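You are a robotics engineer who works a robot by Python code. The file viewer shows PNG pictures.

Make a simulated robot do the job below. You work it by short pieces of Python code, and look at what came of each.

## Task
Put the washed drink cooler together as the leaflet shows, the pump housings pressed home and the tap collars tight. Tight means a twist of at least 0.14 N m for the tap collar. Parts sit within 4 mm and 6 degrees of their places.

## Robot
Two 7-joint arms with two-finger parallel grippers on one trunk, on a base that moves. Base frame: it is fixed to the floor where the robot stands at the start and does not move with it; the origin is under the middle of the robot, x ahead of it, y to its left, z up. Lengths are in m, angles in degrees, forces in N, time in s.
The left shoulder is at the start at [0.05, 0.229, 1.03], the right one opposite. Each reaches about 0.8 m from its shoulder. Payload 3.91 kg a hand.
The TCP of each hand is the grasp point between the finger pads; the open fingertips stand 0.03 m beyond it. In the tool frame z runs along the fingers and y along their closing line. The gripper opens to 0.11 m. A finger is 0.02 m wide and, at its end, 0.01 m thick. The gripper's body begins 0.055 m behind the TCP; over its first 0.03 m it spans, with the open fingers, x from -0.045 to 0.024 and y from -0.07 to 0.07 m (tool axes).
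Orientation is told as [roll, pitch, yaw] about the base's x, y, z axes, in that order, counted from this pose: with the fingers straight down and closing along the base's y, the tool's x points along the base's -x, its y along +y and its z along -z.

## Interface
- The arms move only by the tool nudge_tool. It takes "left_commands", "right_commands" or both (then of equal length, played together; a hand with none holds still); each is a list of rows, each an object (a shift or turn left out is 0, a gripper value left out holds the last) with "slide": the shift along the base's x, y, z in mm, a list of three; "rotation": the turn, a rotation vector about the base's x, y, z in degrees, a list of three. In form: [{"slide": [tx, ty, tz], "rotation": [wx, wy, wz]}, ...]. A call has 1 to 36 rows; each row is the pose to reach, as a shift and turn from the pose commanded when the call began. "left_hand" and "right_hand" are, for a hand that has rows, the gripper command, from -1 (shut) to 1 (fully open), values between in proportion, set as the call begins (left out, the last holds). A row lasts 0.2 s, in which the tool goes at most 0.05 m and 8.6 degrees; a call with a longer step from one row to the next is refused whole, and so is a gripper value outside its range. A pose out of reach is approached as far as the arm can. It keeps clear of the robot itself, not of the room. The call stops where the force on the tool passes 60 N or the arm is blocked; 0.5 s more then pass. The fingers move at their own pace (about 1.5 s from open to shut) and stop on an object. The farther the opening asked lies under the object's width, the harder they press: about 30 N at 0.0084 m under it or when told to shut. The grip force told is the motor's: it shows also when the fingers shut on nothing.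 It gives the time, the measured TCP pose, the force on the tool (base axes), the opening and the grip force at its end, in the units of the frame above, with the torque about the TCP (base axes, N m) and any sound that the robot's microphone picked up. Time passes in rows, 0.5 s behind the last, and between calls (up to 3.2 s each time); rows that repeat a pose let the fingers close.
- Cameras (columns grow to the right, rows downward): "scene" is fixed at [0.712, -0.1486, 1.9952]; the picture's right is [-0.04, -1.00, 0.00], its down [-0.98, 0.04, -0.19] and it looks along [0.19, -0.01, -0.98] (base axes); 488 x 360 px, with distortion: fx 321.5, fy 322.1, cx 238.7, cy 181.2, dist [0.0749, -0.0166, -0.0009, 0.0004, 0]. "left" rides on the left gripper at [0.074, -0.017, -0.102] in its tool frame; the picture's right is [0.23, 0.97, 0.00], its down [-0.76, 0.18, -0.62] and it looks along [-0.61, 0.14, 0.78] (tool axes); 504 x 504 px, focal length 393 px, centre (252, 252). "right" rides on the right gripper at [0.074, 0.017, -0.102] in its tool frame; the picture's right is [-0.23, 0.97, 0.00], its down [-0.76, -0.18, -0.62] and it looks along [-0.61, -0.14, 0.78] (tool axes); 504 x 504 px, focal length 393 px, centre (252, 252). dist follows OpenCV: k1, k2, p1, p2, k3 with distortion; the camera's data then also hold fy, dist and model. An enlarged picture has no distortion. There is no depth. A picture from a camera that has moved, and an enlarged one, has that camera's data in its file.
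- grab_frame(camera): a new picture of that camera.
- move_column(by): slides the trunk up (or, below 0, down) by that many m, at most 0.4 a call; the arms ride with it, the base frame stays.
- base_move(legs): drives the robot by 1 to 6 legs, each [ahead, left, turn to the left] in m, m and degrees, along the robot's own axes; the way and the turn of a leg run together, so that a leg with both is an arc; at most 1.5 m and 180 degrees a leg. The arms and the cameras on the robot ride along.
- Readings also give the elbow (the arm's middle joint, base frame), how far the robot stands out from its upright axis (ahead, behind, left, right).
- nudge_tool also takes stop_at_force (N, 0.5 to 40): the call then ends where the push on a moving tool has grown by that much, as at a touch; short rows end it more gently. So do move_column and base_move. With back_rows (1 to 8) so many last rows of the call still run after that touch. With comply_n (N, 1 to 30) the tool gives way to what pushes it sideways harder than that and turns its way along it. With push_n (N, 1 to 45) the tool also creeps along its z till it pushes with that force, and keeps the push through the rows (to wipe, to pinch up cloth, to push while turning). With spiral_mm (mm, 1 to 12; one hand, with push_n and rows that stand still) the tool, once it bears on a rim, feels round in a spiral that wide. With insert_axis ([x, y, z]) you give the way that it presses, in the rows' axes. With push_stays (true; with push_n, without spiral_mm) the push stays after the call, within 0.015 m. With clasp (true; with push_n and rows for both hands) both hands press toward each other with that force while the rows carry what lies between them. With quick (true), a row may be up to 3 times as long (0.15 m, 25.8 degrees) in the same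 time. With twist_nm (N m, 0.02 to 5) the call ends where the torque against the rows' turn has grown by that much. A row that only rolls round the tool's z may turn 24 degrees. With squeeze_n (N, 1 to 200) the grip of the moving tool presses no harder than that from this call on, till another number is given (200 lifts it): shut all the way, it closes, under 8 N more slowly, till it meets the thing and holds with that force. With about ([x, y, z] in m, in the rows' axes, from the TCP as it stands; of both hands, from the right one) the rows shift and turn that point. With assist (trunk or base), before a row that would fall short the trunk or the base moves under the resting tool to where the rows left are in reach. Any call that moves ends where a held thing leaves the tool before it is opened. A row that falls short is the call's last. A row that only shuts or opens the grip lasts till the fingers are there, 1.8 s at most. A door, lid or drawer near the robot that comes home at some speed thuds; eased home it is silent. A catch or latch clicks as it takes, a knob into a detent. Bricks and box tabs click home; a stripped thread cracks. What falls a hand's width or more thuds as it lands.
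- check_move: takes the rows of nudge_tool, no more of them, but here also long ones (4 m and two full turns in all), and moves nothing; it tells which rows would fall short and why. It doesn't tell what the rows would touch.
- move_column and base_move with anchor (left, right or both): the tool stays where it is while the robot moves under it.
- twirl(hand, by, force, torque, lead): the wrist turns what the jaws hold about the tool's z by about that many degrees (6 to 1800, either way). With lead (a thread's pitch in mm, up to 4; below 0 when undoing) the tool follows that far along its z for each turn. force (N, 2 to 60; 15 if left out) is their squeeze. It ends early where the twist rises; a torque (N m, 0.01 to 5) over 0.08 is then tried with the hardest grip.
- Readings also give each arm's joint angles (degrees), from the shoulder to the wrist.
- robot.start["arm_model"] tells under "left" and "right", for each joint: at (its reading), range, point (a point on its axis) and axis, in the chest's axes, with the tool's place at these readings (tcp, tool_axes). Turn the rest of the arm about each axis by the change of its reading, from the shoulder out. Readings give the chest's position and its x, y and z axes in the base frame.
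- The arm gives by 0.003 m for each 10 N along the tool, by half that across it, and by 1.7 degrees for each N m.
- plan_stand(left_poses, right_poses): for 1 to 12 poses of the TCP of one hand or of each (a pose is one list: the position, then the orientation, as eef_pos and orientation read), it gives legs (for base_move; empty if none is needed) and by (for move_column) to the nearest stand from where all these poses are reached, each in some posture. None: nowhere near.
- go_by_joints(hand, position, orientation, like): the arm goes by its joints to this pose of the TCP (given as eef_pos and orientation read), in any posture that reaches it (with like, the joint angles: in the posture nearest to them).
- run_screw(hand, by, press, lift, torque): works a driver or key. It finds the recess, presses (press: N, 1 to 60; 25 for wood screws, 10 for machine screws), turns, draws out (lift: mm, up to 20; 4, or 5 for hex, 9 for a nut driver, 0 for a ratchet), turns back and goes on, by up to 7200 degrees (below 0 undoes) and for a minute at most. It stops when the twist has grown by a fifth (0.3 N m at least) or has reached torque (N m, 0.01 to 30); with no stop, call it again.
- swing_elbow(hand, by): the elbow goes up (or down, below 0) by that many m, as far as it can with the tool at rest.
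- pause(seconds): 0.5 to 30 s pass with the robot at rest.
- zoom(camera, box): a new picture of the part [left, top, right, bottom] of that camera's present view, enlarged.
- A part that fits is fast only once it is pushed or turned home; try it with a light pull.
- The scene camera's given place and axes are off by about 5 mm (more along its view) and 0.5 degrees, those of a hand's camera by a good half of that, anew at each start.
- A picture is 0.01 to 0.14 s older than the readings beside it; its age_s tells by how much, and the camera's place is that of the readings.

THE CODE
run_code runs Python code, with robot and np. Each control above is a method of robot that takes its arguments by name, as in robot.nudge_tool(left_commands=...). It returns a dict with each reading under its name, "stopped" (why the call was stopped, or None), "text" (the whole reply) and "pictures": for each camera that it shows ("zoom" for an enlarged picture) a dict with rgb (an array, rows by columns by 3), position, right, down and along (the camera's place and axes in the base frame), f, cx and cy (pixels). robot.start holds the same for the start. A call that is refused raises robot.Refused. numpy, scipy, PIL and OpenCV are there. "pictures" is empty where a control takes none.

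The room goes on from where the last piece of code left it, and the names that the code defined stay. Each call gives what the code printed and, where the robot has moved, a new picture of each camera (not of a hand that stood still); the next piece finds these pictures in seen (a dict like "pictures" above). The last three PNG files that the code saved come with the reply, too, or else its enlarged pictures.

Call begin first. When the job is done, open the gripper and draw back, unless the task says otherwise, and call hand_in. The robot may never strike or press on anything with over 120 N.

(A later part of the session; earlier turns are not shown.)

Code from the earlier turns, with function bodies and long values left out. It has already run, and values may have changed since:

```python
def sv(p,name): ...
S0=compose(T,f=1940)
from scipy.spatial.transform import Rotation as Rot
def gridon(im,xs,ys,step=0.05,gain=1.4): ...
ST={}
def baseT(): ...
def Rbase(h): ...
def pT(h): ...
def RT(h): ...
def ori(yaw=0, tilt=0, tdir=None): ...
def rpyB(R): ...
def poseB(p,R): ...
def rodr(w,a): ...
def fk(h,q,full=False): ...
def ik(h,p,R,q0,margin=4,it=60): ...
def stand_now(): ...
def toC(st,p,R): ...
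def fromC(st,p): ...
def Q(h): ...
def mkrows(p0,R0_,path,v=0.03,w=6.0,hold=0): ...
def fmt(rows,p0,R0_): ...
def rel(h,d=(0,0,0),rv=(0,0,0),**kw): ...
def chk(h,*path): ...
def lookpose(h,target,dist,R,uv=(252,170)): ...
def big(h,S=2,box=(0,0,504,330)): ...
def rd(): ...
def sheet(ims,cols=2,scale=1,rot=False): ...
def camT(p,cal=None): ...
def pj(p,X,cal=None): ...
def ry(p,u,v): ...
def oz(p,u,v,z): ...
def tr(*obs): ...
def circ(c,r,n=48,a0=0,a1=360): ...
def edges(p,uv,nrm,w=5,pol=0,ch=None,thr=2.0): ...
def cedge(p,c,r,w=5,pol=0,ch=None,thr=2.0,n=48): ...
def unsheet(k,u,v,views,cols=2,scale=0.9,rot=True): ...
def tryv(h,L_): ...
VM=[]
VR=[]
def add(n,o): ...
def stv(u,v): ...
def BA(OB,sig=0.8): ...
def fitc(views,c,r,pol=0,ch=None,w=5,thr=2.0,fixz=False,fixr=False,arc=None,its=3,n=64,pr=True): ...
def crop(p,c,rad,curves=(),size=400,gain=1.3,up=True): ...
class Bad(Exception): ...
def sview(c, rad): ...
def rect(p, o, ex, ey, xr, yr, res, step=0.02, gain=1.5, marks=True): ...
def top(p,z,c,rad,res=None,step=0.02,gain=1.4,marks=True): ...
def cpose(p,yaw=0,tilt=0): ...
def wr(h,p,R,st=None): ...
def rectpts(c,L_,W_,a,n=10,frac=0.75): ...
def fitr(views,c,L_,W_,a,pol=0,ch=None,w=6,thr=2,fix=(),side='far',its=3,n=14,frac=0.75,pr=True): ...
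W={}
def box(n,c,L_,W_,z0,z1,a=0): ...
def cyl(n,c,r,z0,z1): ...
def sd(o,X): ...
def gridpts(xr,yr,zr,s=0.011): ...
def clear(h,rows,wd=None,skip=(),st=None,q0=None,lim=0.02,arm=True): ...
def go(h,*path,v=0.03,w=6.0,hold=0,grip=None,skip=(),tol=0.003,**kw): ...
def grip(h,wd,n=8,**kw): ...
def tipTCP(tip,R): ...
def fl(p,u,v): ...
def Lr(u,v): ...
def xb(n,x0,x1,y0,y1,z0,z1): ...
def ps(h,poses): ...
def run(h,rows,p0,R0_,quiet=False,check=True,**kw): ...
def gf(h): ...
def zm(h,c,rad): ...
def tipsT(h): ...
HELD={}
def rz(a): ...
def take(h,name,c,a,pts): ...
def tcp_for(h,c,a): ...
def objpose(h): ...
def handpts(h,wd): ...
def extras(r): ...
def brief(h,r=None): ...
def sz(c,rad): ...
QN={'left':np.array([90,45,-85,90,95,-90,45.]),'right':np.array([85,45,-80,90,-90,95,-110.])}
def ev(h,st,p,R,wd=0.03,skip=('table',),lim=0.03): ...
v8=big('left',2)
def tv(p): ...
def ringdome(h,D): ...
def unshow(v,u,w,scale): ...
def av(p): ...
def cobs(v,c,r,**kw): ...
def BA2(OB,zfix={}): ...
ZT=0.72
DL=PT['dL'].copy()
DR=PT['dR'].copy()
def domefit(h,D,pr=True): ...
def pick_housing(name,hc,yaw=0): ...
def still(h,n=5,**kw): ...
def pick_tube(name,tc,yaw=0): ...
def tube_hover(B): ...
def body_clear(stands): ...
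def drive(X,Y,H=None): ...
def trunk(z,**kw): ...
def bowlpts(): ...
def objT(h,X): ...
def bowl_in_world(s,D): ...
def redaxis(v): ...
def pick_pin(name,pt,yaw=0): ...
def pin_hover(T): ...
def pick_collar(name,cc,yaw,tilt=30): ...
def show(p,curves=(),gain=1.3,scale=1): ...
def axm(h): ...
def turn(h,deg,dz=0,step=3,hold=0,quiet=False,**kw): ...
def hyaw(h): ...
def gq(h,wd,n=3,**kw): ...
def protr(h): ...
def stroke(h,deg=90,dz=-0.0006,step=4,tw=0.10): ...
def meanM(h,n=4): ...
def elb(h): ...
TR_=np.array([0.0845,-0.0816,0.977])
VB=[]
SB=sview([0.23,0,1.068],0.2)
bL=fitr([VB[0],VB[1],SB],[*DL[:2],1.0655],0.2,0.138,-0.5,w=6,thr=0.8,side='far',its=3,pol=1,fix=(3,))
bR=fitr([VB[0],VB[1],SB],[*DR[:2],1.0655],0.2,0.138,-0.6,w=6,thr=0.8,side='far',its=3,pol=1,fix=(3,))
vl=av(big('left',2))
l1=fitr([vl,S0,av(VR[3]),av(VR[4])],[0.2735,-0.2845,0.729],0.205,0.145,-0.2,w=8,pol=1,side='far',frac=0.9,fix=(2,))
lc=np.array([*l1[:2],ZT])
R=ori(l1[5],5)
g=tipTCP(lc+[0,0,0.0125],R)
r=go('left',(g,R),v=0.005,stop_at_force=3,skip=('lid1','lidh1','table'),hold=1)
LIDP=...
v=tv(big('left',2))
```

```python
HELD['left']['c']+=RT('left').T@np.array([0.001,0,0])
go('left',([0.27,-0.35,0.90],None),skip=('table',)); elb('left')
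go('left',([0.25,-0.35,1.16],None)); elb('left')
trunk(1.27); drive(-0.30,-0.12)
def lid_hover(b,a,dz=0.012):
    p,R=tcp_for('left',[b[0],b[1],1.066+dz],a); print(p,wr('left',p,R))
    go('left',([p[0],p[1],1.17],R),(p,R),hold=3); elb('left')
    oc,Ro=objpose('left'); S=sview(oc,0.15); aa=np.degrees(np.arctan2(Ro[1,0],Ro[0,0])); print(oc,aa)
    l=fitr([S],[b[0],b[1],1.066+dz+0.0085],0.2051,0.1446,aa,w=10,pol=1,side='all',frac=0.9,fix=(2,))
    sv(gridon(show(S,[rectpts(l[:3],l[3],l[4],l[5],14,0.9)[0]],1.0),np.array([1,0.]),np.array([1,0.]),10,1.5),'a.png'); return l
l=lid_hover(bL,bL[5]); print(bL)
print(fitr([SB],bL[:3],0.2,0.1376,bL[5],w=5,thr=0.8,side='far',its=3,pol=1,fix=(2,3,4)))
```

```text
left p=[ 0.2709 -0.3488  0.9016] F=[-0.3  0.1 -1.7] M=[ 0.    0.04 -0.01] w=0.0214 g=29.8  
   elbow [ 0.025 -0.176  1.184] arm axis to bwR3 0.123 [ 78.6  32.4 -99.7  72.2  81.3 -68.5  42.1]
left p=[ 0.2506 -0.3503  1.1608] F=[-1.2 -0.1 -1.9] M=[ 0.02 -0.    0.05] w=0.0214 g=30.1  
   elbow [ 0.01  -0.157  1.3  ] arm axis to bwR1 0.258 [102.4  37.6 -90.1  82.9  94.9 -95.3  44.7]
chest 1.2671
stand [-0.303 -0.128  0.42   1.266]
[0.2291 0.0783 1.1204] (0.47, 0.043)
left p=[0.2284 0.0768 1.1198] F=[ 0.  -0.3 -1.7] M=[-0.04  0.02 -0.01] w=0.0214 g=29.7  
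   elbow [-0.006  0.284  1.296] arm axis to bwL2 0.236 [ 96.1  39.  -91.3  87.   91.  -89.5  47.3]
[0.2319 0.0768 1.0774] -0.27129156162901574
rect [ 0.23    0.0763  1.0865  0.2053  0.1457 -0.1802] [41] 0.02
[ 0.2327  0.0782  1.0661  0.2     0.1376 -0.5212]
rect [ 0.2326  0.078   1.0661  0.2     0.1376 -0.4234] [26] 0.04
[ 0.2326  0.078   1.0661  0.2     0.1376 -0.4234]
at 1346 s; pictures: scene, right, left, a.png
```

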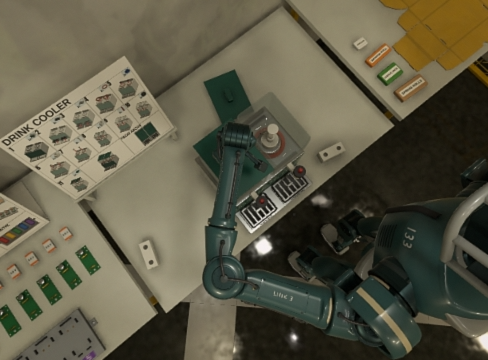

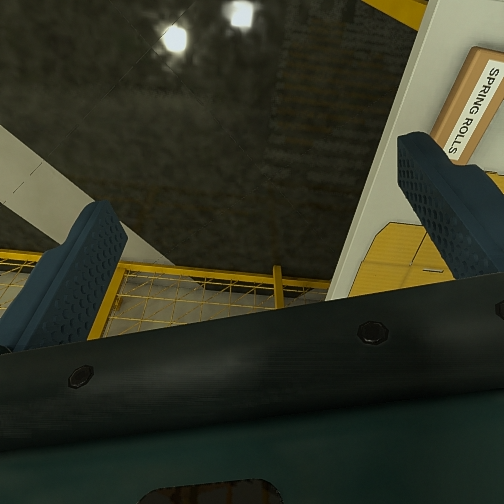

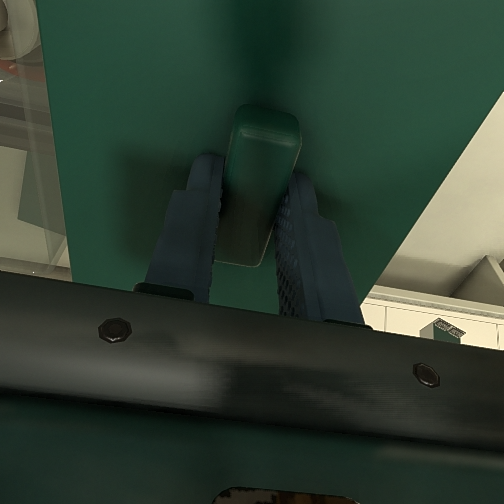

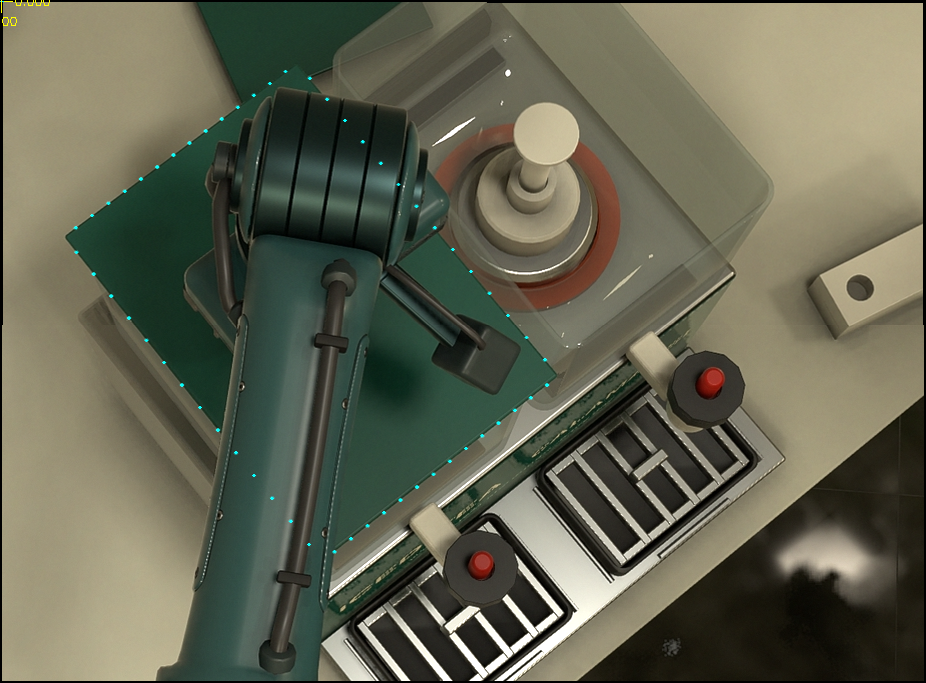

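```python
rel('left',(0.0028,0.0018,-0.003),(0,0,-0.25),skip='all',hold=2,quiet=True)
r=rel('left',(0,0,-0.024),v=0.0015,stop_at_force=4,skip='all'); oc,Ro=objpose('left'); print(oc,Rot.from_matrix(Ro).as_rotvec(degrees=True))
rel('left',(0,0,-0.001),skip='all',hold=3); print(objpose('left')[0])
```

```text
left p=[0.2311 0.0778 1.1058] F=[ 0.8 -0.3  0.3] M=[-0.02  0.01  0.03] w=0.0214 g=29.5 STOP stopped in row 12 (left hand): the force on the tool changed by as much as was asked 
[0.235  0.078  1.0634] [ 0.2973 -0.3015 -0.5531]
left p=[0.2306 0.078  1.1058] F=[ 1.5 -0.8  2.2] M=[ 0.01 -0.01  0.05] w=0.0214 g=29.6  
[0.2344 0.0782 1.0634]
at 1350 s; pictures: scene, left
```

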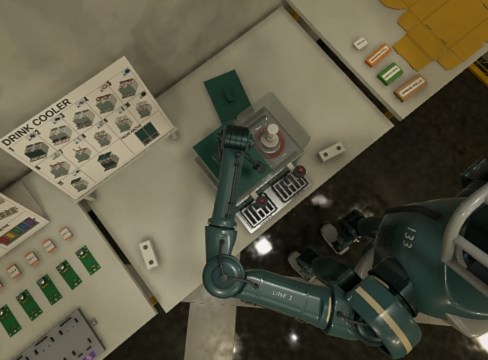

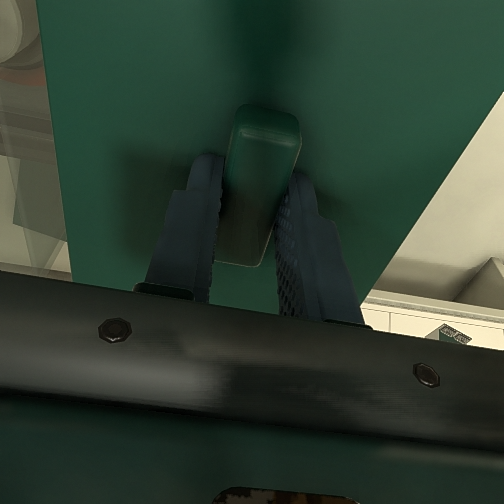

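```python
grip('left',0.045); HELD.pop('left'); box('lidL',DL,0.206,0.146,1.06,1.073); box('lidhL',DL,0.06,0.022,1.06,1.09)
rel('left',(0,0,0.06),skip='all',v=0.015)
go('left',([0.14,0.10,1.19],ori(0,20)),grip=0.11)
drive(-0.45,-0.12)
go('left',([0.06,0.09,1.13],ori(-10,55)),hold=3); va=av(zm('left',[0.133,0.079,1.06],0.09))
go('left',([0.10,0.26,1.16],ori(-50,50)),hold=3); vb=av(zm('left',[0.2,0.148,1.06],0.11)); elb('left')
sv(sheet([show(v,[],1.4,1.5) for v in(va,vb)]),'a.png')
```

```text
left p=[0.2306 0.078  1.1058] F=[0.  0.1 0. ] M=[-0.01 -0.01  0.01] w=0.0456 g=0.1  
left p=[0.2295 0.0785 1.1627] F=[-1.   0.3  0.8] M=[ 0.01  0.01 -0.02] w=0.0456 g=0.0  
left p=[0.1414 0.1011 1.1904] F=[0.6 0.  0.3] M=[-0.03  0.01  0.04] w=0.1101 g=0.1  
stand [-0.449 -0.119  0.32   1.268]
left p=[0.06   0.0884 1.1285] F=[ 0.3  0.3 -0. ] M=[ 0.01 -0.03 -0.02] w=0.1101 g=0.1  
left p=[0.0986 0.2612 1.16  ] F=[0.  0.4 0.4] M=[ 0.01  0.03 -0.02] w=0.1101 g=0.0  
   elbow [-0.296  0.402  1.271] arm axis to lidL 0.328 [ 88.5  73.  -85.9  83.1 125.7 -56.5 -51.2]
at 1362 s; pictures: scene, right, left, a.png
```

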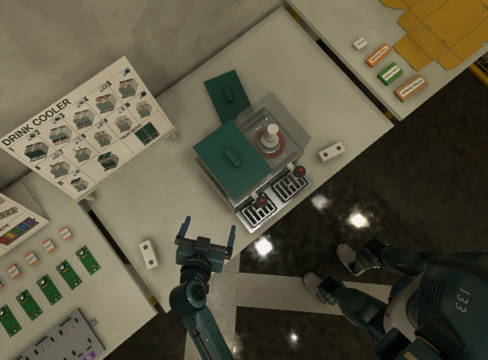

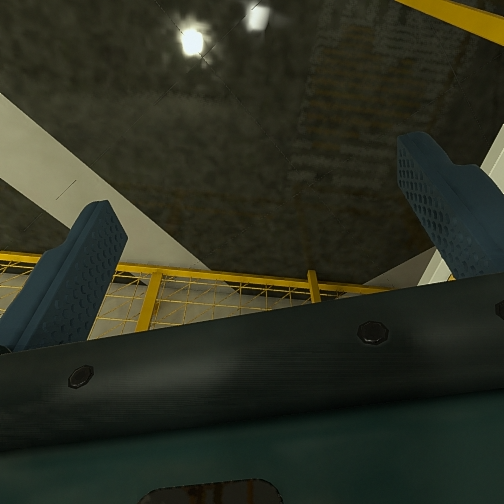

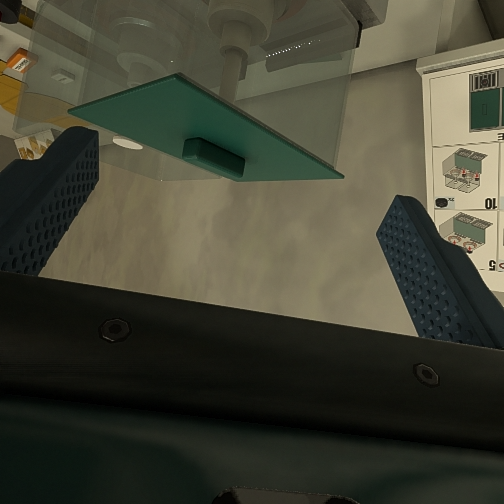

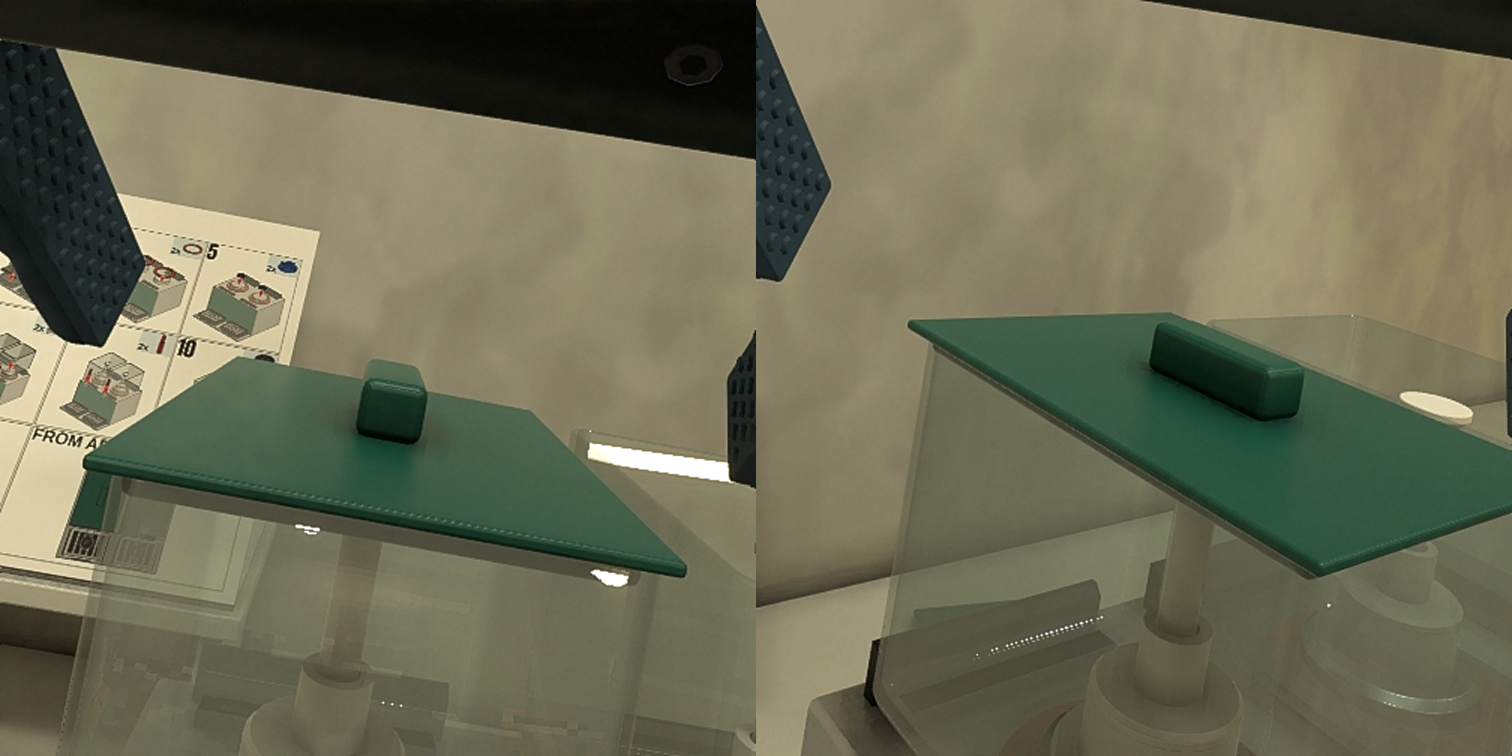

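```python
l2=fitr([S0,av(VR[1]),av(VM[0]),v8],[0.532,-0.131,0.7285],0.2051,0.1446,-15,w=12,pol=1,side='far',frac=0.9,fix=(2,3,4))
box('lid2',l2,0.206,0.146,ZT,0.729,l2[5]); box('lidh2',l2,0.06,0.022,ZT,0.746,l2[5])
for tilt in(30,38):
    R=ori(l2[5]+90,tilt); g=tipTCP(np.array([*l2[:2],ZT])+rz(l2[5]+90)@[0.004,0,0.016],R)
    for st in((-0.255,-0.43,-70,1.11),(-0.255,-0.47,-70,1.11),(-0.255,-0.43,-70,1.16)): ev('left',st,g,R,wd=0.075,skip=('table','lid2','lidh2'),lim=0.07)
```

```text
rect [  0.5332  -0.1317   0.7285   0.2051   0.1446 -15.1587] [28, 8, 20, 19] 0.55
[ -0.255  -0.43  -70.      1.11 ] (0.583, -0.183) q [ 121.  110. -145.   43.   69.  -64.   94.] e 0 elb [ 0.23 -0.23  1.05] {('fore', 'mach'): 0.0612, ('fore', 'fence'): 0.0566, ('fore', 'bwR0'): 0.0325, ('upper', 'bwR0'): 0.0659, ('fore', 'bwR1'): 0.067, ('upper', 'bwR1'): 0.0578, ('fore', 'bwR3'): 0.0235, ('upper', 'bwR3'): 0.0185}
[ -0.255  -0.47  -70.      1.11 ] (0.595, -0.183) q [ 127.  112. -145.   34.   67.  -62.   85.] e 0 elb [ 0.23 -0.27  1.03] {('fore', 'mach'): 0.0698, ('fore', 'bwR0'): 0.0573, ('fore', 'bwR3'): 0.0568, ('upper', 'bwR3'): 0.0591}
[ -0.255  -0.43  -70.      1.16 ] (0.601, -0.233) q [  36.   79. -142.   29.  161.  -40.   79.] e 0 elb [ 0.27 -0.32  1.09] {}
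[ -0.255  -0.43  -70.      1.11 ] (0.576, -0.201) q [  76.   94. -145.   47.   99.  -48.  108.] e 0 elb [ 0.26 -0.28  1.1 ] {}
[ -0.255  -0.47  -70.      1.11 ] (0.587, -0.201) q [ 129.  114. -145.   40.   53.  -64.   95.] e 0 elb [ 0.22 -0.27  1.02] {('fore', 'bwR0'): 0.0651, ('fore', 'bwR3'): 0.0604, ('upper', 'bwR3'): 0.0554}
[ -0.255  -0.43  -70.      1.16 ] (0.595, -0.251) q [  43.   78. -144.   34.  138.  -38.   97.] e 0 elb [ 0.27 -0.33  1.09] {}
at 1362 s; pictures: none, as the robot has not moved
```

```python
QN['right']=np.array([75,90,-95,60,-95,45,-120.])
for yaw,tilt in((l2[5]+90,25),(l2[5]+90,35)):
    R=ori(yaw,tilt); g=tipTCP(np.array([*l2[:2],ZT])+rz(yaw)@[0.004,0,0.016],R)
    for st in((-0.255,-0.33,70,1.11),(-0.255,-0.28,70,1.11),(-0.255,-0.30,70,1.15)): ev('right',st,g,R,wd=0.075,skip=('table','lid2','lidh2'),lim=0.07)
QN['right']=np.array([85,45,-80,90,-90,95,-110.])
R=ori(90,25); g=tipTCP(np.array([*DR[:2],1.078]),R)
for st in((-0.28,-0.2,45,1.26),(-0.28,-0.25,70,1.26),(-0.30,-0.1,20,1.26)): ev('right',st,g,R,wd=0.075,skip=('tubeR',),lim=0.0)
print(Q('right'),pT('right'),stand_now())
```

```text
[-0.255 -0.33  70.     1.11 ] (0.579, -0.175) q [ 103.   79. -145.   77.  -96.   22. -170.] e 0.091 elb [ 0.29 -0.4   1.11] {('fore', 'mach'): 0.0422, ('fore', 'fence'): 0.0527, ('fore', 'bwR0'): 0.0609, ('fore', 'bwR3'): 0.0611}
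[-0.255 -0.28  70.     1.11 ] (0.568, -0.175) q [ 104.   86. -145.   80. -102.   22. -170.] e 0.097 elb [ 0.28 -0.38  1.1 ] {('fore', 'mach'): 0.0346, ('fore', 'fence'): 0.0449, ('fore', 'bwR0'): 0.0523, ('fore', 'bwR3'): 0.0523}
[-0.255 -0.3   70.     1.15 ] (0.585, -0.215) q [  95.   79. -145.   75.  -96.   13. -170.] e 0.091 elb [ 0.29 -0.37  1.14] {('fore', 'mach'): 0.0415, ('fore', 'fence'): 0.0518, ('fore', 'bwR0'): 0.059, ('fore', 'bwR3'): 0.0589}
[-0.255 -0.33  70.     1.11 ] (0.57, -0.194) q [ 100.   82. -145.   77.  -98.    8. -170.] e 0.083 elb [ 0.28 -0.41  1.1 ] {('fore', 'mach'): 0.0589}
[-0.255 -0.28  70.     1.11 ] (0.562, -0.194) q [ -64.  105.   -0.   60. -162.  -31.  -94.] e 0.012 elb [ 0.29 -0.34  1.13] {}
[-0.255 -0.3   70.     1.15 ] (0.58, -0.234) q [  78.   70. -145.   45. -162.  -35.  -93.] e 0 elb [ 0.29 -0.33  1.11] {}
[-0.28 -0.2  45.    1.26] (0.351, 0.017) q [ 125.   71. -127.  123.  -90.   57. -170.] e 0.038 elb [ 0.19 -0.46  1.32] {}
[-0.28 -0.25 70.    1.26] (0.301, 0.017) q [  60.  111.  -63.  133.  -90.   58. -170.] e 0.034 elb [ 0.2  -0.46  1.32] {}
[-0.3  -0.1  20.    1.26] (0.426, 0.017) q [ 136.   46. -145.  116.  -88.   36. -170.] e 0.123 elb [ 0.06 -0.44  1.41] {}
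[  89.7  137.1  -77.9  125.9  -82.8   99.7 -121.1] [-0.3236 -0.6457  1.1392] (np.float64(-0.4495539770651698), np.float64(-0.11854914981216948), np.float64(0.31999285521489185), 1.2695)
at 1362 s; pictures: none, as the robot has not moved
```

```python
QN['right']=np.array([75,90,-95,60,-95,45,0.])
for tilt in(22,30):
    yaw=l2[5]-90; R=ori(yaw,-tilt); g=tipTCP(np.array([*l2[:2],ZT])+rz(yaw)@[-0.003,0,0.015],R)
    for st in((-0.255,-0.30,70,1.11),(-0.255,-0.27,70,1.11)): ev('right',st,g,R,wd=0.075,skip=('table','lid2','lidh2'),lim=0.07)
QN['right']=np.array([85,45,-80,90,-90,95,-20.])
R=ori(-90,-25); g=tipTCP(np.array([*DR[:2],1.078]),R)
for st in((-0.30,-0.2,45,1.26),(-0.30,-0.1,20,1.26),(-0.30,0.0,0,1.26)): ev('right',st,g,R,wd=0.075,skip=('tubeR',),lim=0.0)
```

```text
[-0.255 -0.3   70.     1.11 ] (0.575, -0.171) q [ 66.  76. -99.  47. -52.  47. -49.] e 0 elb [ 0.28 -0.35  1.07] {}
[-0.255 -0.27  70.     1.11 ] (0.569, -0.171) q [  66.   80. -101.   50.  -49.   46.  -52.] e 0 elb [ 0.28 -0.35  1.08] {}
[-0.255 -0.3   70.     1.11 ] (0.567, -0.184) q [  64.   80. -101.   51.  -38.   39.  -59.] e 0 elb [ 0.28 -0.37  1.07] {}
[-0.255 -0.27  70.     1.11 ] (0.563, -0.184) q [  65.   83. -105.   53.  -34.   38.  -64.] e 0 elb [ 0.28 -0.36  1.08] {}
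[-0.3  -0.2  45.    1.26] (0.369, 0.017) q [ 77.  75. -72. 113. -88.  72.  -8.] e 0 elb [ 0.17 -0.47  1.24] {}
[-0.3  -0.1  20.    1.26] (0.426, 0.017) q [ 79.  50. -72.  99. -86.  77. -23.] e 0 elb [ 0.1  -0.44  1.23] {}
[-0.3   0.    0.    1.26] (0.486, 0.017) q [ 81.  32. -73.  82. -82.  82. -42.] e 0 elb [ 0.02 -0.38  1.22] {}
at 1362 s; pictures: none, as the robot has not moved
```

```python
go('left',([0.0,0.30,1.18],ori(-20,15)),cpose([0.30,0.48,-0.11],30,0),cpose([0.12,0.53,-0.11],60,0))
drive(-0.45,-0.5); drive(-0.33,-0.5)
go('right',cpose([0.2,-0.55,-0.11],-120,0),cpose([0.28,-0.53,-0.11],-175,-10),grip=0.085,w=8); elb('right')
drive(-0.33,-0.5,70); trunk(1.11); print(pT('right')); elb('right')
drive(-0.255,-0.5); print(pT('right'))
go('right',([0.45,-0.48,0.98],ori(-105,-22))); elb('right')
drive(-0.255,-0.30); print(pT('right')); elb('right')
```

```text
left p=[-0.3306  0.4119  1.1604] F=[-0.1  0.3  0.2] M=[-0.04  0.01 -0.03] w=0.1101 g=0.1  
stand [-0.45  -0.498  0.22   1.268]
stand [-0.333 -0.501  0.12   1.267]
right p=[-0.0524 -1.03    1.1572] F=[ 0.4 -0.  -0.4] M=[0.01 0.01 0.  ] w=0.0849 g=0.1  
   elbow [-0.382 -1.021  1.302] arm axis to nbRstuff 0.516 [ 76.  113.9 -66.5 113.3 -79.8  87.6  -3.6]
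stand [-0.329 -0.502 69.42   1.269]
chest 1.1103
[ 0.2633 -0.4302  0.9993]
   elbow [ 0.138 -0.735  1.145] arm axis to nbRstuff 0.287 [ 76.3 114.  -66.9 113.4 -79.9  87.4  -3.8]
stand [-0.256 -0.498 69.22   1.111]
[ 0.3373 -0.4295  0.998 ]
right p=[ 0.4518 -0.4801  0.9802] F=[ 0.  -0.8  0.3] M=[-0.02 -0.03 -0.02] w=0.0849 g=0.1  
   elbow [ 0.203 -0.744  1.132] arm axis to nbRstuff 0.283 [ 82.1 115.8 -78.7  90.2 -75.1  75.3 -31.8]
stand [-0.259 -0.297 69.12   1.114]
[ 0.4498 -0.2773  0.9806]
   elbow [ 0.204 -0.543  1.133] arm axis to bwR3 0.236 [ 82.  115.7 -78.6  90.3 -75.2  75.3 -31.6]
at 1387 s; pictures: scene, right, left
```

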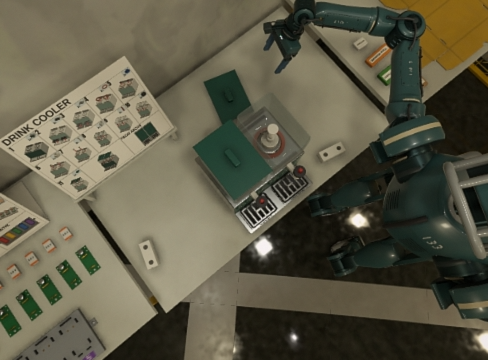

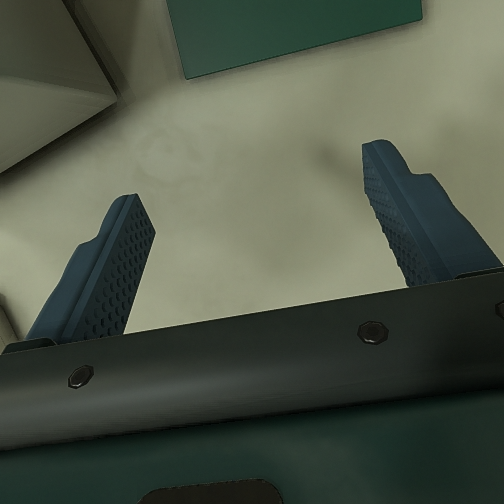

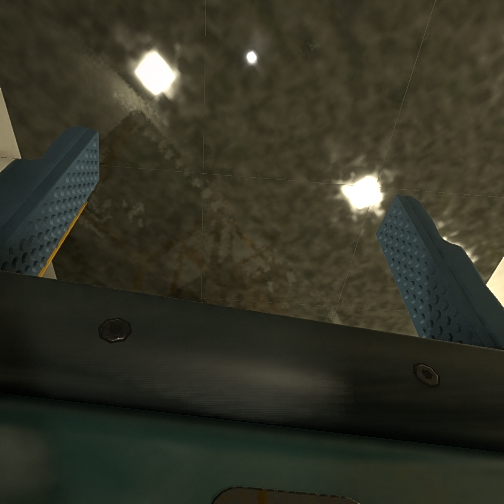

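```python
print(stand_now(), pT('right'), Q('right'), HELD)
print(l2)
print(W.keys())
```

```text
(np.float64(-0.2589904042055611), np.float64(-0.2966366695853996), np.float64(69.11999285521489), 1.1136) [ 0.4498 -0.2773  0.9806] [ 82.  115.7 -78.6  90.3 -75.2  75.3 -31.6] {}
[  0.5332  -0.1317   0.7285   0.2051   0.1446 -15.1587]
dict_keys(['table', 'wall', 'nbL', 'nbR', 'nbRstuff', 'mach', 'shelf', 'fence', 'domeL', 'pinL', 'domeR', 'pinR', 'stand1', 'stand2', 'lid2', 'lidh2', 'lshelf', 'leg1', 'leg2', 'leaf1', 'leaf2', 'leaf3', 'leaf4', 'trayL', 'trayR', 'gridL', 'gridR', 'ringL', 'ringR', 'impL', 'impR', 'hL', 'hLn', 'hR', 'hRn', 'tubeR', 'tubeL', 'bwL0', 'bwL1', 'bwL2', 'bwL3', 'tapL', 'bwR0', 'bwR1', 'bwR2', 'bwR3', 'tapR', 'pinTR', 'pinTL', 'colL', 'colR', 'lidL', 'lidhL'])
at 1387 s; pictures: none, as the robot has not moved
```

```python
yaw=l2[5]-90; R=ori(yaw,-22); lc=np.array([*l2[:2],ZT]); g=tipTCP(lc+rz(yaw)@[-0.003,0,0.015],R)
print(g, W['lid2'],W['lidh2'])
go('right',(g+[0,0,0.09],R),hold=3,grip=0.08); elb('right')
p=av(zm('right',[l2[0],l2[1],0.735],0.14))
l=fitr([p],l2[:3],l2[3],l2[4],l2[5],w=8,pol=0,side='all',frac=0.8,fix=(2,3,4))
sv(show(p,[rectpts(l2[:3],l2[3],l2[4],l2[5],14,0.9)[0],rectpts([l2[0],l2[1],0.745],0.06,0.022,l2[5],5,1.0)[0]],1.0,2),'a.png')
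```

```text
[ 0.5311 -0.1396  0.7628] ('b', array([ 0.5332, -0.1317,  0.7245]), array([0.103 , 0.073 , 0.0045]), array([[ 0.9652,  0.2615,  0.    ],
       [-0.2615,  0.9652, -0.    ],
       [-0.    ,  0.    ,  1.    ]])) ('b', array([ 0.5332, -0.1317,  0.733 ]), array([0.03 , 0.011, 0.013]), array([[ 0.9652,  0.2615,  0.    ],
       [-0.2615,  0.9652, -0.    ],
       [-0.    ,  0.    ,  1.    ]]))
right p=[ 0.5306 -0.1445  0.8516] F=[0.3 0.  0.1] M=[0.01 0.   0.02] w=0.0797 g=0.1  
   elbow [ 0.281 -0.39   1.099] arm axis to bwR3 0.158 [ 73.2  83.  -88.7  56.  -69.1  58.1 -38.6]
rect [  0.5324  -0.1311   0.7285   0.2051   0.1446 -15.2399] [49] 0.26
at 1389 s; pictures: scene, right, a.png
```

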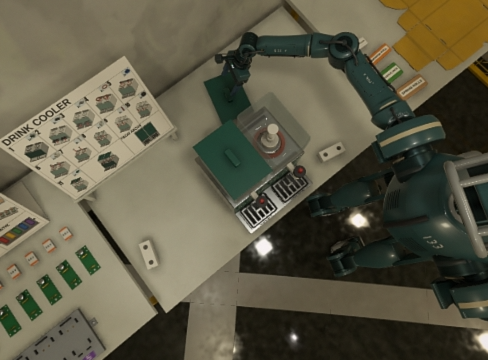

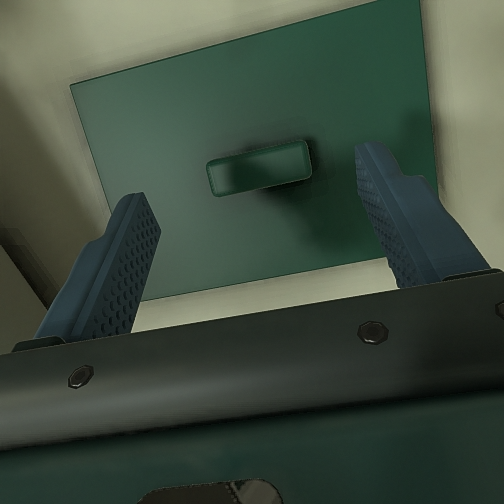

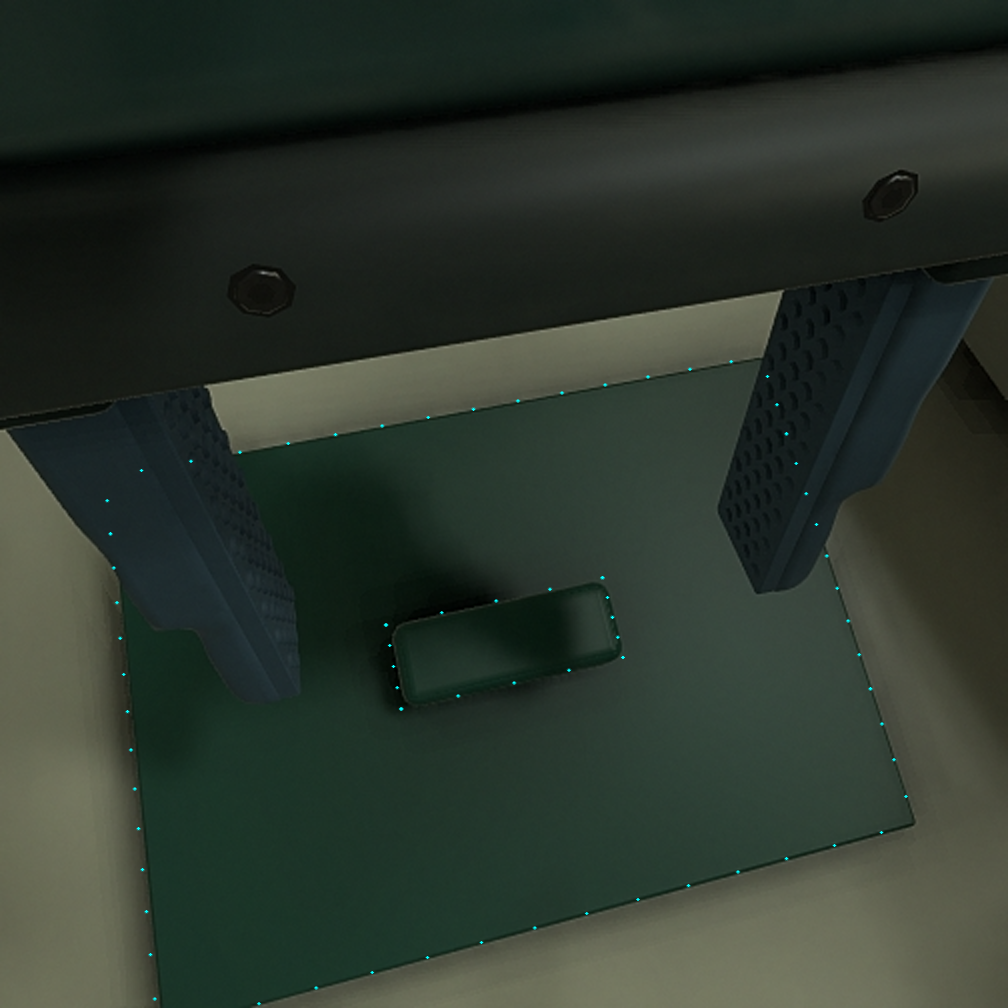

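```python
lc=np.array([(l2[0]+l[0])/2,(l2[1]+l[1])/2,ZT]); g=tipTCP(lc+rz(yaw)@[-0.003,0,0.015],R)
print(g,wr('right',g,R), Rot.from_matrix(RT('right')@R.T).as_rotvec(degrees=True))
go('right',(g+[0,0,0.03],R),hold=3,skip=('lid2','lidh2'),stop_at_force=4); elb('right')
print(pT('right')-g, Rot.from_matrix(RT('right')@R.T).as_rotvec(degrees=True), stand_now())
```

```text
[ 0.5307 -0.1393  0.7628] (0.58, -0.175) [ 0.0719 -0.1159 -0.4589]
right p=[ 0.5304 -0.1387  0.7937] F=[ 0.   0.4 -0.2] M=[-0.01 -0.   -0.04] w=0.0797 g=0.1  
   elbow [ 0.281 -0.366  1.077] arm axis to bwR3 0.148 [ 64.9  77.7 -89.9  49.7 -61.2  51.  -44.7]
[-0.0003  0.0006  0.0309] [ 0.0725 -0.1155  0.1411] (np.float64(-0.2589904042055611), np.float64(-0.2966366695853996), np.float64(69.11999285521489), 1.1143)
at 1392 s; pictures: scene, right
```

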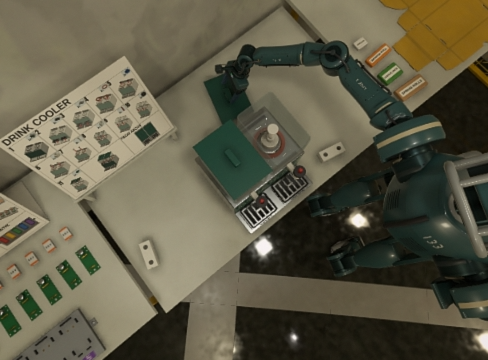

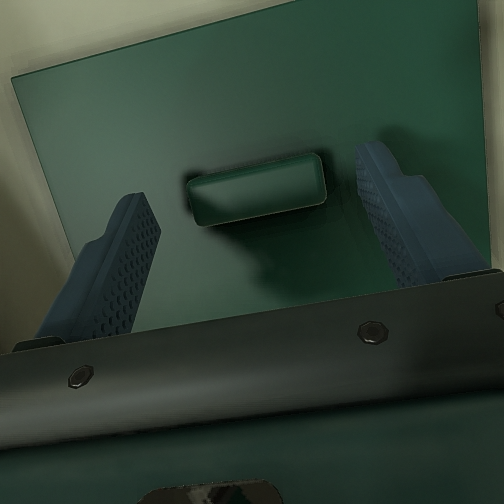

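```python
r=go('right',(g,R),v=0.005,hold=3,skip=('lid2','lidh2','table'),stop_at_force=3)
print(pT('right')-g)
if not ST.get('stopped'):
    grip('right',0.064,n=5); grip('right',0,squeeze_n=200)
    print(pT('right')-g)
```

```text
right p=[ 0.5305 -0.1383  0.7643] F=[ 0.2  0.4 -0.4] M=[ 0.01  0.05 -0.03] w=0.0797 g=0.0  
[-0.0001  0.001   0.0015]
right p=[ 0.5305 -0.1383  0.7643] F=[-0.1  0.2  0.1] M=[ 0.    0.04 -0.03] w=0.064 g=0.1  
right p=[ 0.5305 -0.1384  0.7643] F=[-0.   0.  -0.1] M=[ 0.09 -0.04  0.  ] w=0.0593 g=29.6  
[-0.0002  0.0009  0.0015]
at 1398 s; pictures: scene, right
```

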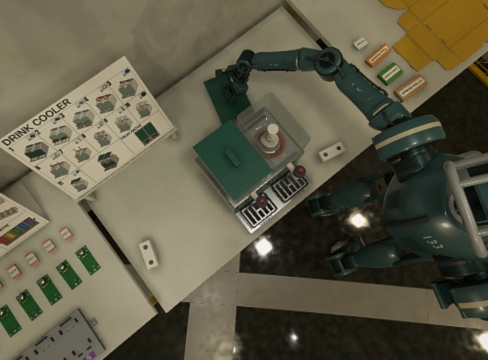

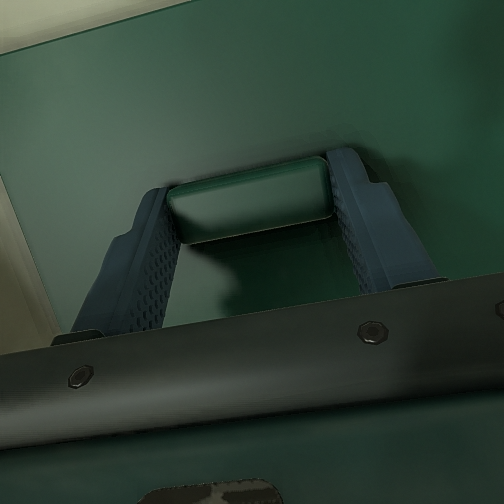

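```python
p0,R0g=pT('right'),RT('right')
# closing axis centres the lid
cy=R0g[:,1]; lc2=lc+cy*((p0-lc)@cy)
HELD['right']=dict(n='lid2',c=R0g.T@(lc2-p0),R=R0g.T@rz(l2[5]),pts=LIDP)
W.pop('lid2'); W.pop('lidh2')
print(HELD['right']['c'], LIDP.min(0),LIDP.max(0))
rel('right',(0,0,0.06),v=0.012,hold=3,skip=('table',)); elb('right')
print(objpose('right'))
for st in [(-0.26,-0.297,69,1.114)]:
    for c in ([0.53,-0.2,0.82],[0.50,-0.30,0.86],[0.42,-0.36,0.92],[0.30,-0.36,1.0],[0.25,-0.34,1.05]):
        p,Rr=tcp_for('right',c,-15); ev('right',st,p,Rr,wd=0.06)
print('---')
for st in [(-0.30,-0.2,45,1.26),(-0.30,-0.1,20,1.26),(-0.30,-0.297,69,1.26),(-0.30,-0.25,55,1.26)]:
    for c in ([0.232,-0.3,1.13],[0.232,-0.08,1.13],[0.232,-0.08,1.063]):
        p,Rr=tcp_for('right',c,-0.65); ev('right',st,p,Rr,wd=0.06)
```

```text
[-0.0095  0.      0.0439] [-0.1025 -0.0725  0.    ] [0.1025 0.0725 0.007 ]
right p=[ 0.5305 -0.1374  0.8234] F=[-0.2 -0.1 -1. ] M=[-0.01  0.03  0.  ] w=0.0593 g=30.0  
   elbow [ 0.282 -0.376  1.086] arm axis to bwR3 0.151 [ 68.3  79.9 -88.   52.2 -65.9  55.4 -41.5]
(array([ 0.5322, -0.1302,  0.7791]), array([[ 0.9652,  0.2615,  0.    ],
       [-0.2615,  0.9652,  0.    ],
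       [ 0.    ,  0.    ,  1.    ]]))
[-0.26  -0.297 69.     1.114] (0.547, -0.073) q [ 71.  92. -88.  61. -66.  60. -44.] e 0 elb [ 0.27 -0.43  1.11] {}
[-0.26  -0.297 69.     1.114] (0.512, -0.033) q [ 78. 110. -90.  74. -66.  64. -48.] e 0 elb [ 0.22 -0.52  1.13] {}
[-0.26  -0.297 69.     1.114] (0.442, 0.027) q [ 83. 129. -84.  95. -71.  74. -42.] e 0 elb [ 0.14 -0.59  1.14] {}
[-0.26  -0.297 69.     1.114] (0.343, 0.107) q [ 93. 143. -69. 119. -70.  92. -26.] e 0 elb [ 0.08 -0.62  1.11] {}
[-0.26  -0.297 69.     1.114] (0.314, 0.157) q [ 99. 138. -56. 126. -65. 105. -12.] e 0 elb [ 0.1  -0.62  1.09] {}
---
[-0.3  -0.2  45.    1.26] (0.351, 0.091) q [ 86. 110. -69. 118. -68.  87. -34.] e 0 elb [ 0.04 -0.6   1.27] {}
[-0.3  -0.2  45.    1.26] (0.386, 0.091) q [ 87.  70. -69. 109. -83.  86.  -4.] e 0 elb [ 0.19 -0.44  1.26] {}
[-0.3  -0.2  45.    1.26] (0.376, 0.024) q [ 79.  72. -73. 112. -88.  76.  -6.] e 0 elb [ 0.18 -0.45  1.24] {('fing', 'tubeR'): 0.0252, ('held', 'tubeR'): 0.009, ('held', 'bwL0'): 0.0181, ('held', 'bwL1'): 0.0156, ('held', 'bwL3'): 0.0152, ('held', 'bwR0'): 0.0015, ('held', 'bwR1'): 0.0001, ('held', 'bwR2'): 0.001, ('held', 'bwR3'): 0.0018, ('held', 'lidL'): 0.0125}
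[-0.3  -0.1  20.    1.26] (0.424, 0.091) q [ 85.  78. -68. 100. -72.  92. -45.] e 0 elb [ 0.   -0.55  1.26] {}
[-0.3  -0.1  20.    1.26] (0.44, 0.091) q [ 88.  46. -70.  96. -82.  88. -19.] e 0 elb [ 0.11 -0.42  1.26] {}
[-0.3  -0.1  20.    1.26] (0.431, 0.024) q [ 81.  48. -73.  98. -87.  80. -21.] e 0 elb [ 0.11 -0.43  1.23] {('fing', 'tubeR'): 0.0252, ('held', 'tubeR'): 0.009, ('held', 'bwL0'): 0.0181, ('held', 'bwL1'): 0.0156, ('held', 'bwL3'): 0.0152, ('held', 'bwR0'): 0.0015, ('held', 'bwR1'): 0.0001, ('held', 'bwR2'): 0.001, ('held', 'bwR3'): 0.0018, ('held', 'lidL'): 0.0125}
[-0.3   -0.297 69.     1.26 ] (0.317, 0.091) q [ 90. 137. -71. 125. -68.  87. -30.] e 0 elb [ 0.07 -0.61  1.26] {}
[-0.3   -0.297 69.     1.26 ] (0.359, 0.091) q [ 87.  94. -69. 116. -83.  84.   2.] e 0 elb [ 0.22 -0.45  1.27] {}
[-0.3   -0.297 69.     1.26 ] (0.348, 0.024) q [ 78.  97. -75. 118. -87.  71.   1.] e 0 elb [ 0.22 -0.46  1.27] {('fing', 'tubeR'): 0.0252, ('held', 'tubeR'): 0.009, ('held', 'bwL0'): 0.0181, ('held', 'bwL1'): 0.0156, ('held', 'bwL3'): 0.0152, ('held', 'bwR0'): 0.0015, ('held', 'bwR1'): 0.0001, ('held', 'bwR2'): 0.001, ('held', 'bwR3'): 0.0018, ('held', 'lidL'): 0.0125}
[-0.3  -0.25 55.    1.26] (0.331, 0.091) q [ 87. 120. -70. 122. -68.  86. -30.] e 0 elb [ 0.06 -0.61  1.27] {}
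[-0.3  -0.25 55.    1.26] (0.376, 0.091) q [ 87.  78. -69. 112. -84.  85.  -0.] e 0 elb [ 0.21 -0.44  1.26] {}
[-0.3  -0.25 55.    1.26] (0.366, 0.024) q [ 79.  80. -73. 114. -89.  74.  -1.] e 0 elb [ 0.2  -0.46  1.25] {('fing', 'tubeR'): 0.0252, ('held', 'tubeR'): 0.009, ('held', 'bwL0'): 0.0181, ('held', 'bwL1'): 0.0156, ('held', 'bwL3'): 0.0152, ('held', 'bwR0'): 0.0015, ('held', 'bwR1'): 0.0001, ('held', 'bwR2'): 0.001, ('held', 'bwR3'): 0.0018, ('held', 'lidL'): 0.0125}
at 1399 s; pictures: scene, right
```

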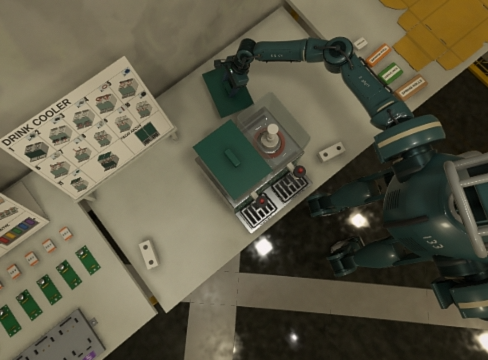

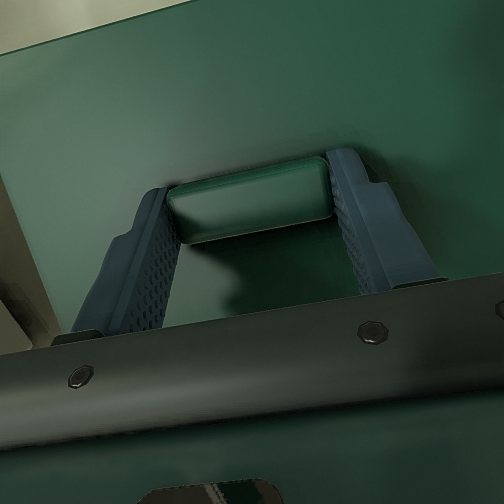

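```python
go('right',tcp_for('right',[0.53,-0.2,0.82],-15),tcp_for('right',[0.50,-0.30,0.88],-15),tcp_for('right',[0.43,-0.33,0.99],-12),v=0.025,hold=2,skip=('table',)); elb('right')
drive(-0.325,-0.297); print(stand_now(),objpose('right')[0])
trunk(1.27); print(stand_now(),objpose('right')[0]); elb('right')
```

```text
right p=[ 0.4295 -0.3383  1.0324] F=[-0.2 -0.2 -0.6] M=[ 0.02  0.04 -0.01] w=0.0593 g=29.4  
   elbow [ 0.171 -0.575  1.158] arm axis to bwR3 0.246 [ 76.4 124.5 -69.1  90.8 -67.8  82.8 -40.3]
stand [-0.321 -0.301 69.42   1.115]
(np.float64(-0.32123065792045014), np.float64(-0.3008176763428968), np.float64(69.4199928552149), 1.1151) [ 0.3659 -0.3322  0.9902]
chest 1.2689
(np.float64(-0.32159084474797617), np.float64(-0.3008013837287182), np.float64(69.4199928552149), 1.2689) [ 0.3656 -0.3318  1.1436]
   elbow [ 0.104 -0.577  1.315] arm axis to bwR1 0.351 [ 76.4 124.6 -69.1  90.8 -67.8  82.8 -40.3]
at 1407 s; pictures: scene, right, left
```

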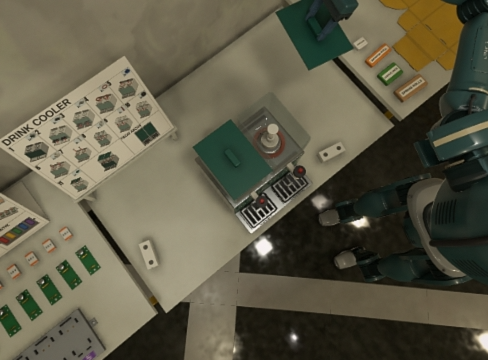

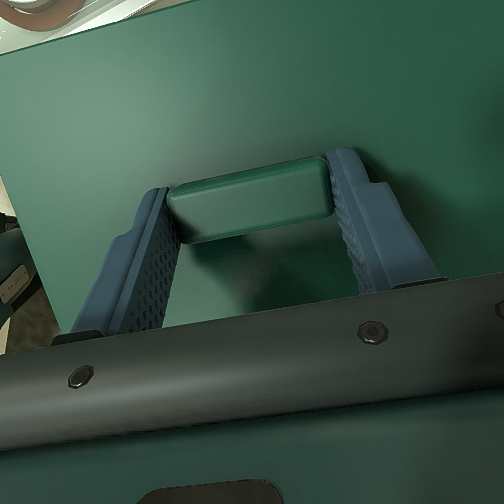

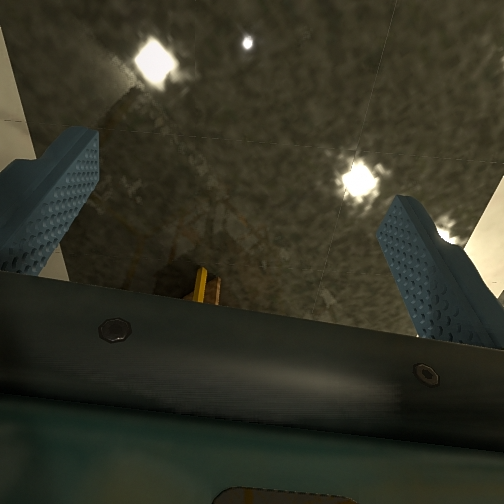

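```python
st=stand_now()
for c in ([0.232,-0.3,1.14],[0.232,-0.08,1.13],[0.232,-0.08,1.063]):
    p,Rr=tcp_for('right',c,-0.65); ev('right',st,p,Rr,wd=0.06,lim=0.012)
SB2=sview(np.array([0.232,-0.02,1.066]),0.2)
print(bR,bL)
b_old=fitr([SB],bR[:3],0.2,0.1376,bR[5],w=5,thr=0.8,side='far',pol=1,fix=(2,3,4))
b_new=fitr([SB2],bR[:3],0.2,0.1376,bR[5],w=5,thr=0.8,side='far',pol=1,fix=(2,3,4))
lL=fitr([SB2],[0.232,0.079,1.0715],0.2051,0.1446,-0.5,w=10,pol=1,side='all',frac=0.9,fix=(2,))
sv(show(SB2,[rectpts(b_new[:3],b_new[3],b_new[4],b_new[5],14,0.9)[0],rectpts(lL[:3],lL[3],lL[4],lL[5],14,0.9)[0]],1.2,1),'a.png')
```

```text
[-0.322 -0.301 69.42   1.269] (0.337, 0.092) q [ 90. 135. -71. 121. -69.  87. -31.] e 0 elb [ 0.06 -0.61  1.28] {}
[-0.322 -0.301 69.42   1.269] (0.376, 0.082) q [ 85.  94. -70. 112. -83.  82.  -2.] e 0 elb [ 0.2  -0.45  1.28] {}
[-0.322 -0.301 69.42   1.269] (0.367, 0.015) q [ 77.  96. -75. 114. -87.  69.  -3.] e 0 elb [ 0.2  -0.46  1.28] {('held', 'tubeR'): 0.009, ('held', 'bwR0'): 0.0015, ('held', 'bwR1'): 0.0001, ('held', 'bwR2'): 0.001, ('held', 'bwR3'): 0.0018}
[ 0.2318 -0.0804  1.0658  0.2     0.1375 -0.7194] [ 0.2327  0.0782  1.0661  0.2     0.1376 -0.5212]
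rect [ 0.2319 -0.0806  1.0658  0.2     0.1376 -0.5756] [22] 0.03
rect [ 0.2319 -0.0807  1.0658  0.2     0.1376 -0.6017] [28] 0.05
rect [ 0.2326  0.0781  1.0715  0.2054  0.1454 -0.5562] [56] 0.02
at 1407 s; pictures: a.png
```

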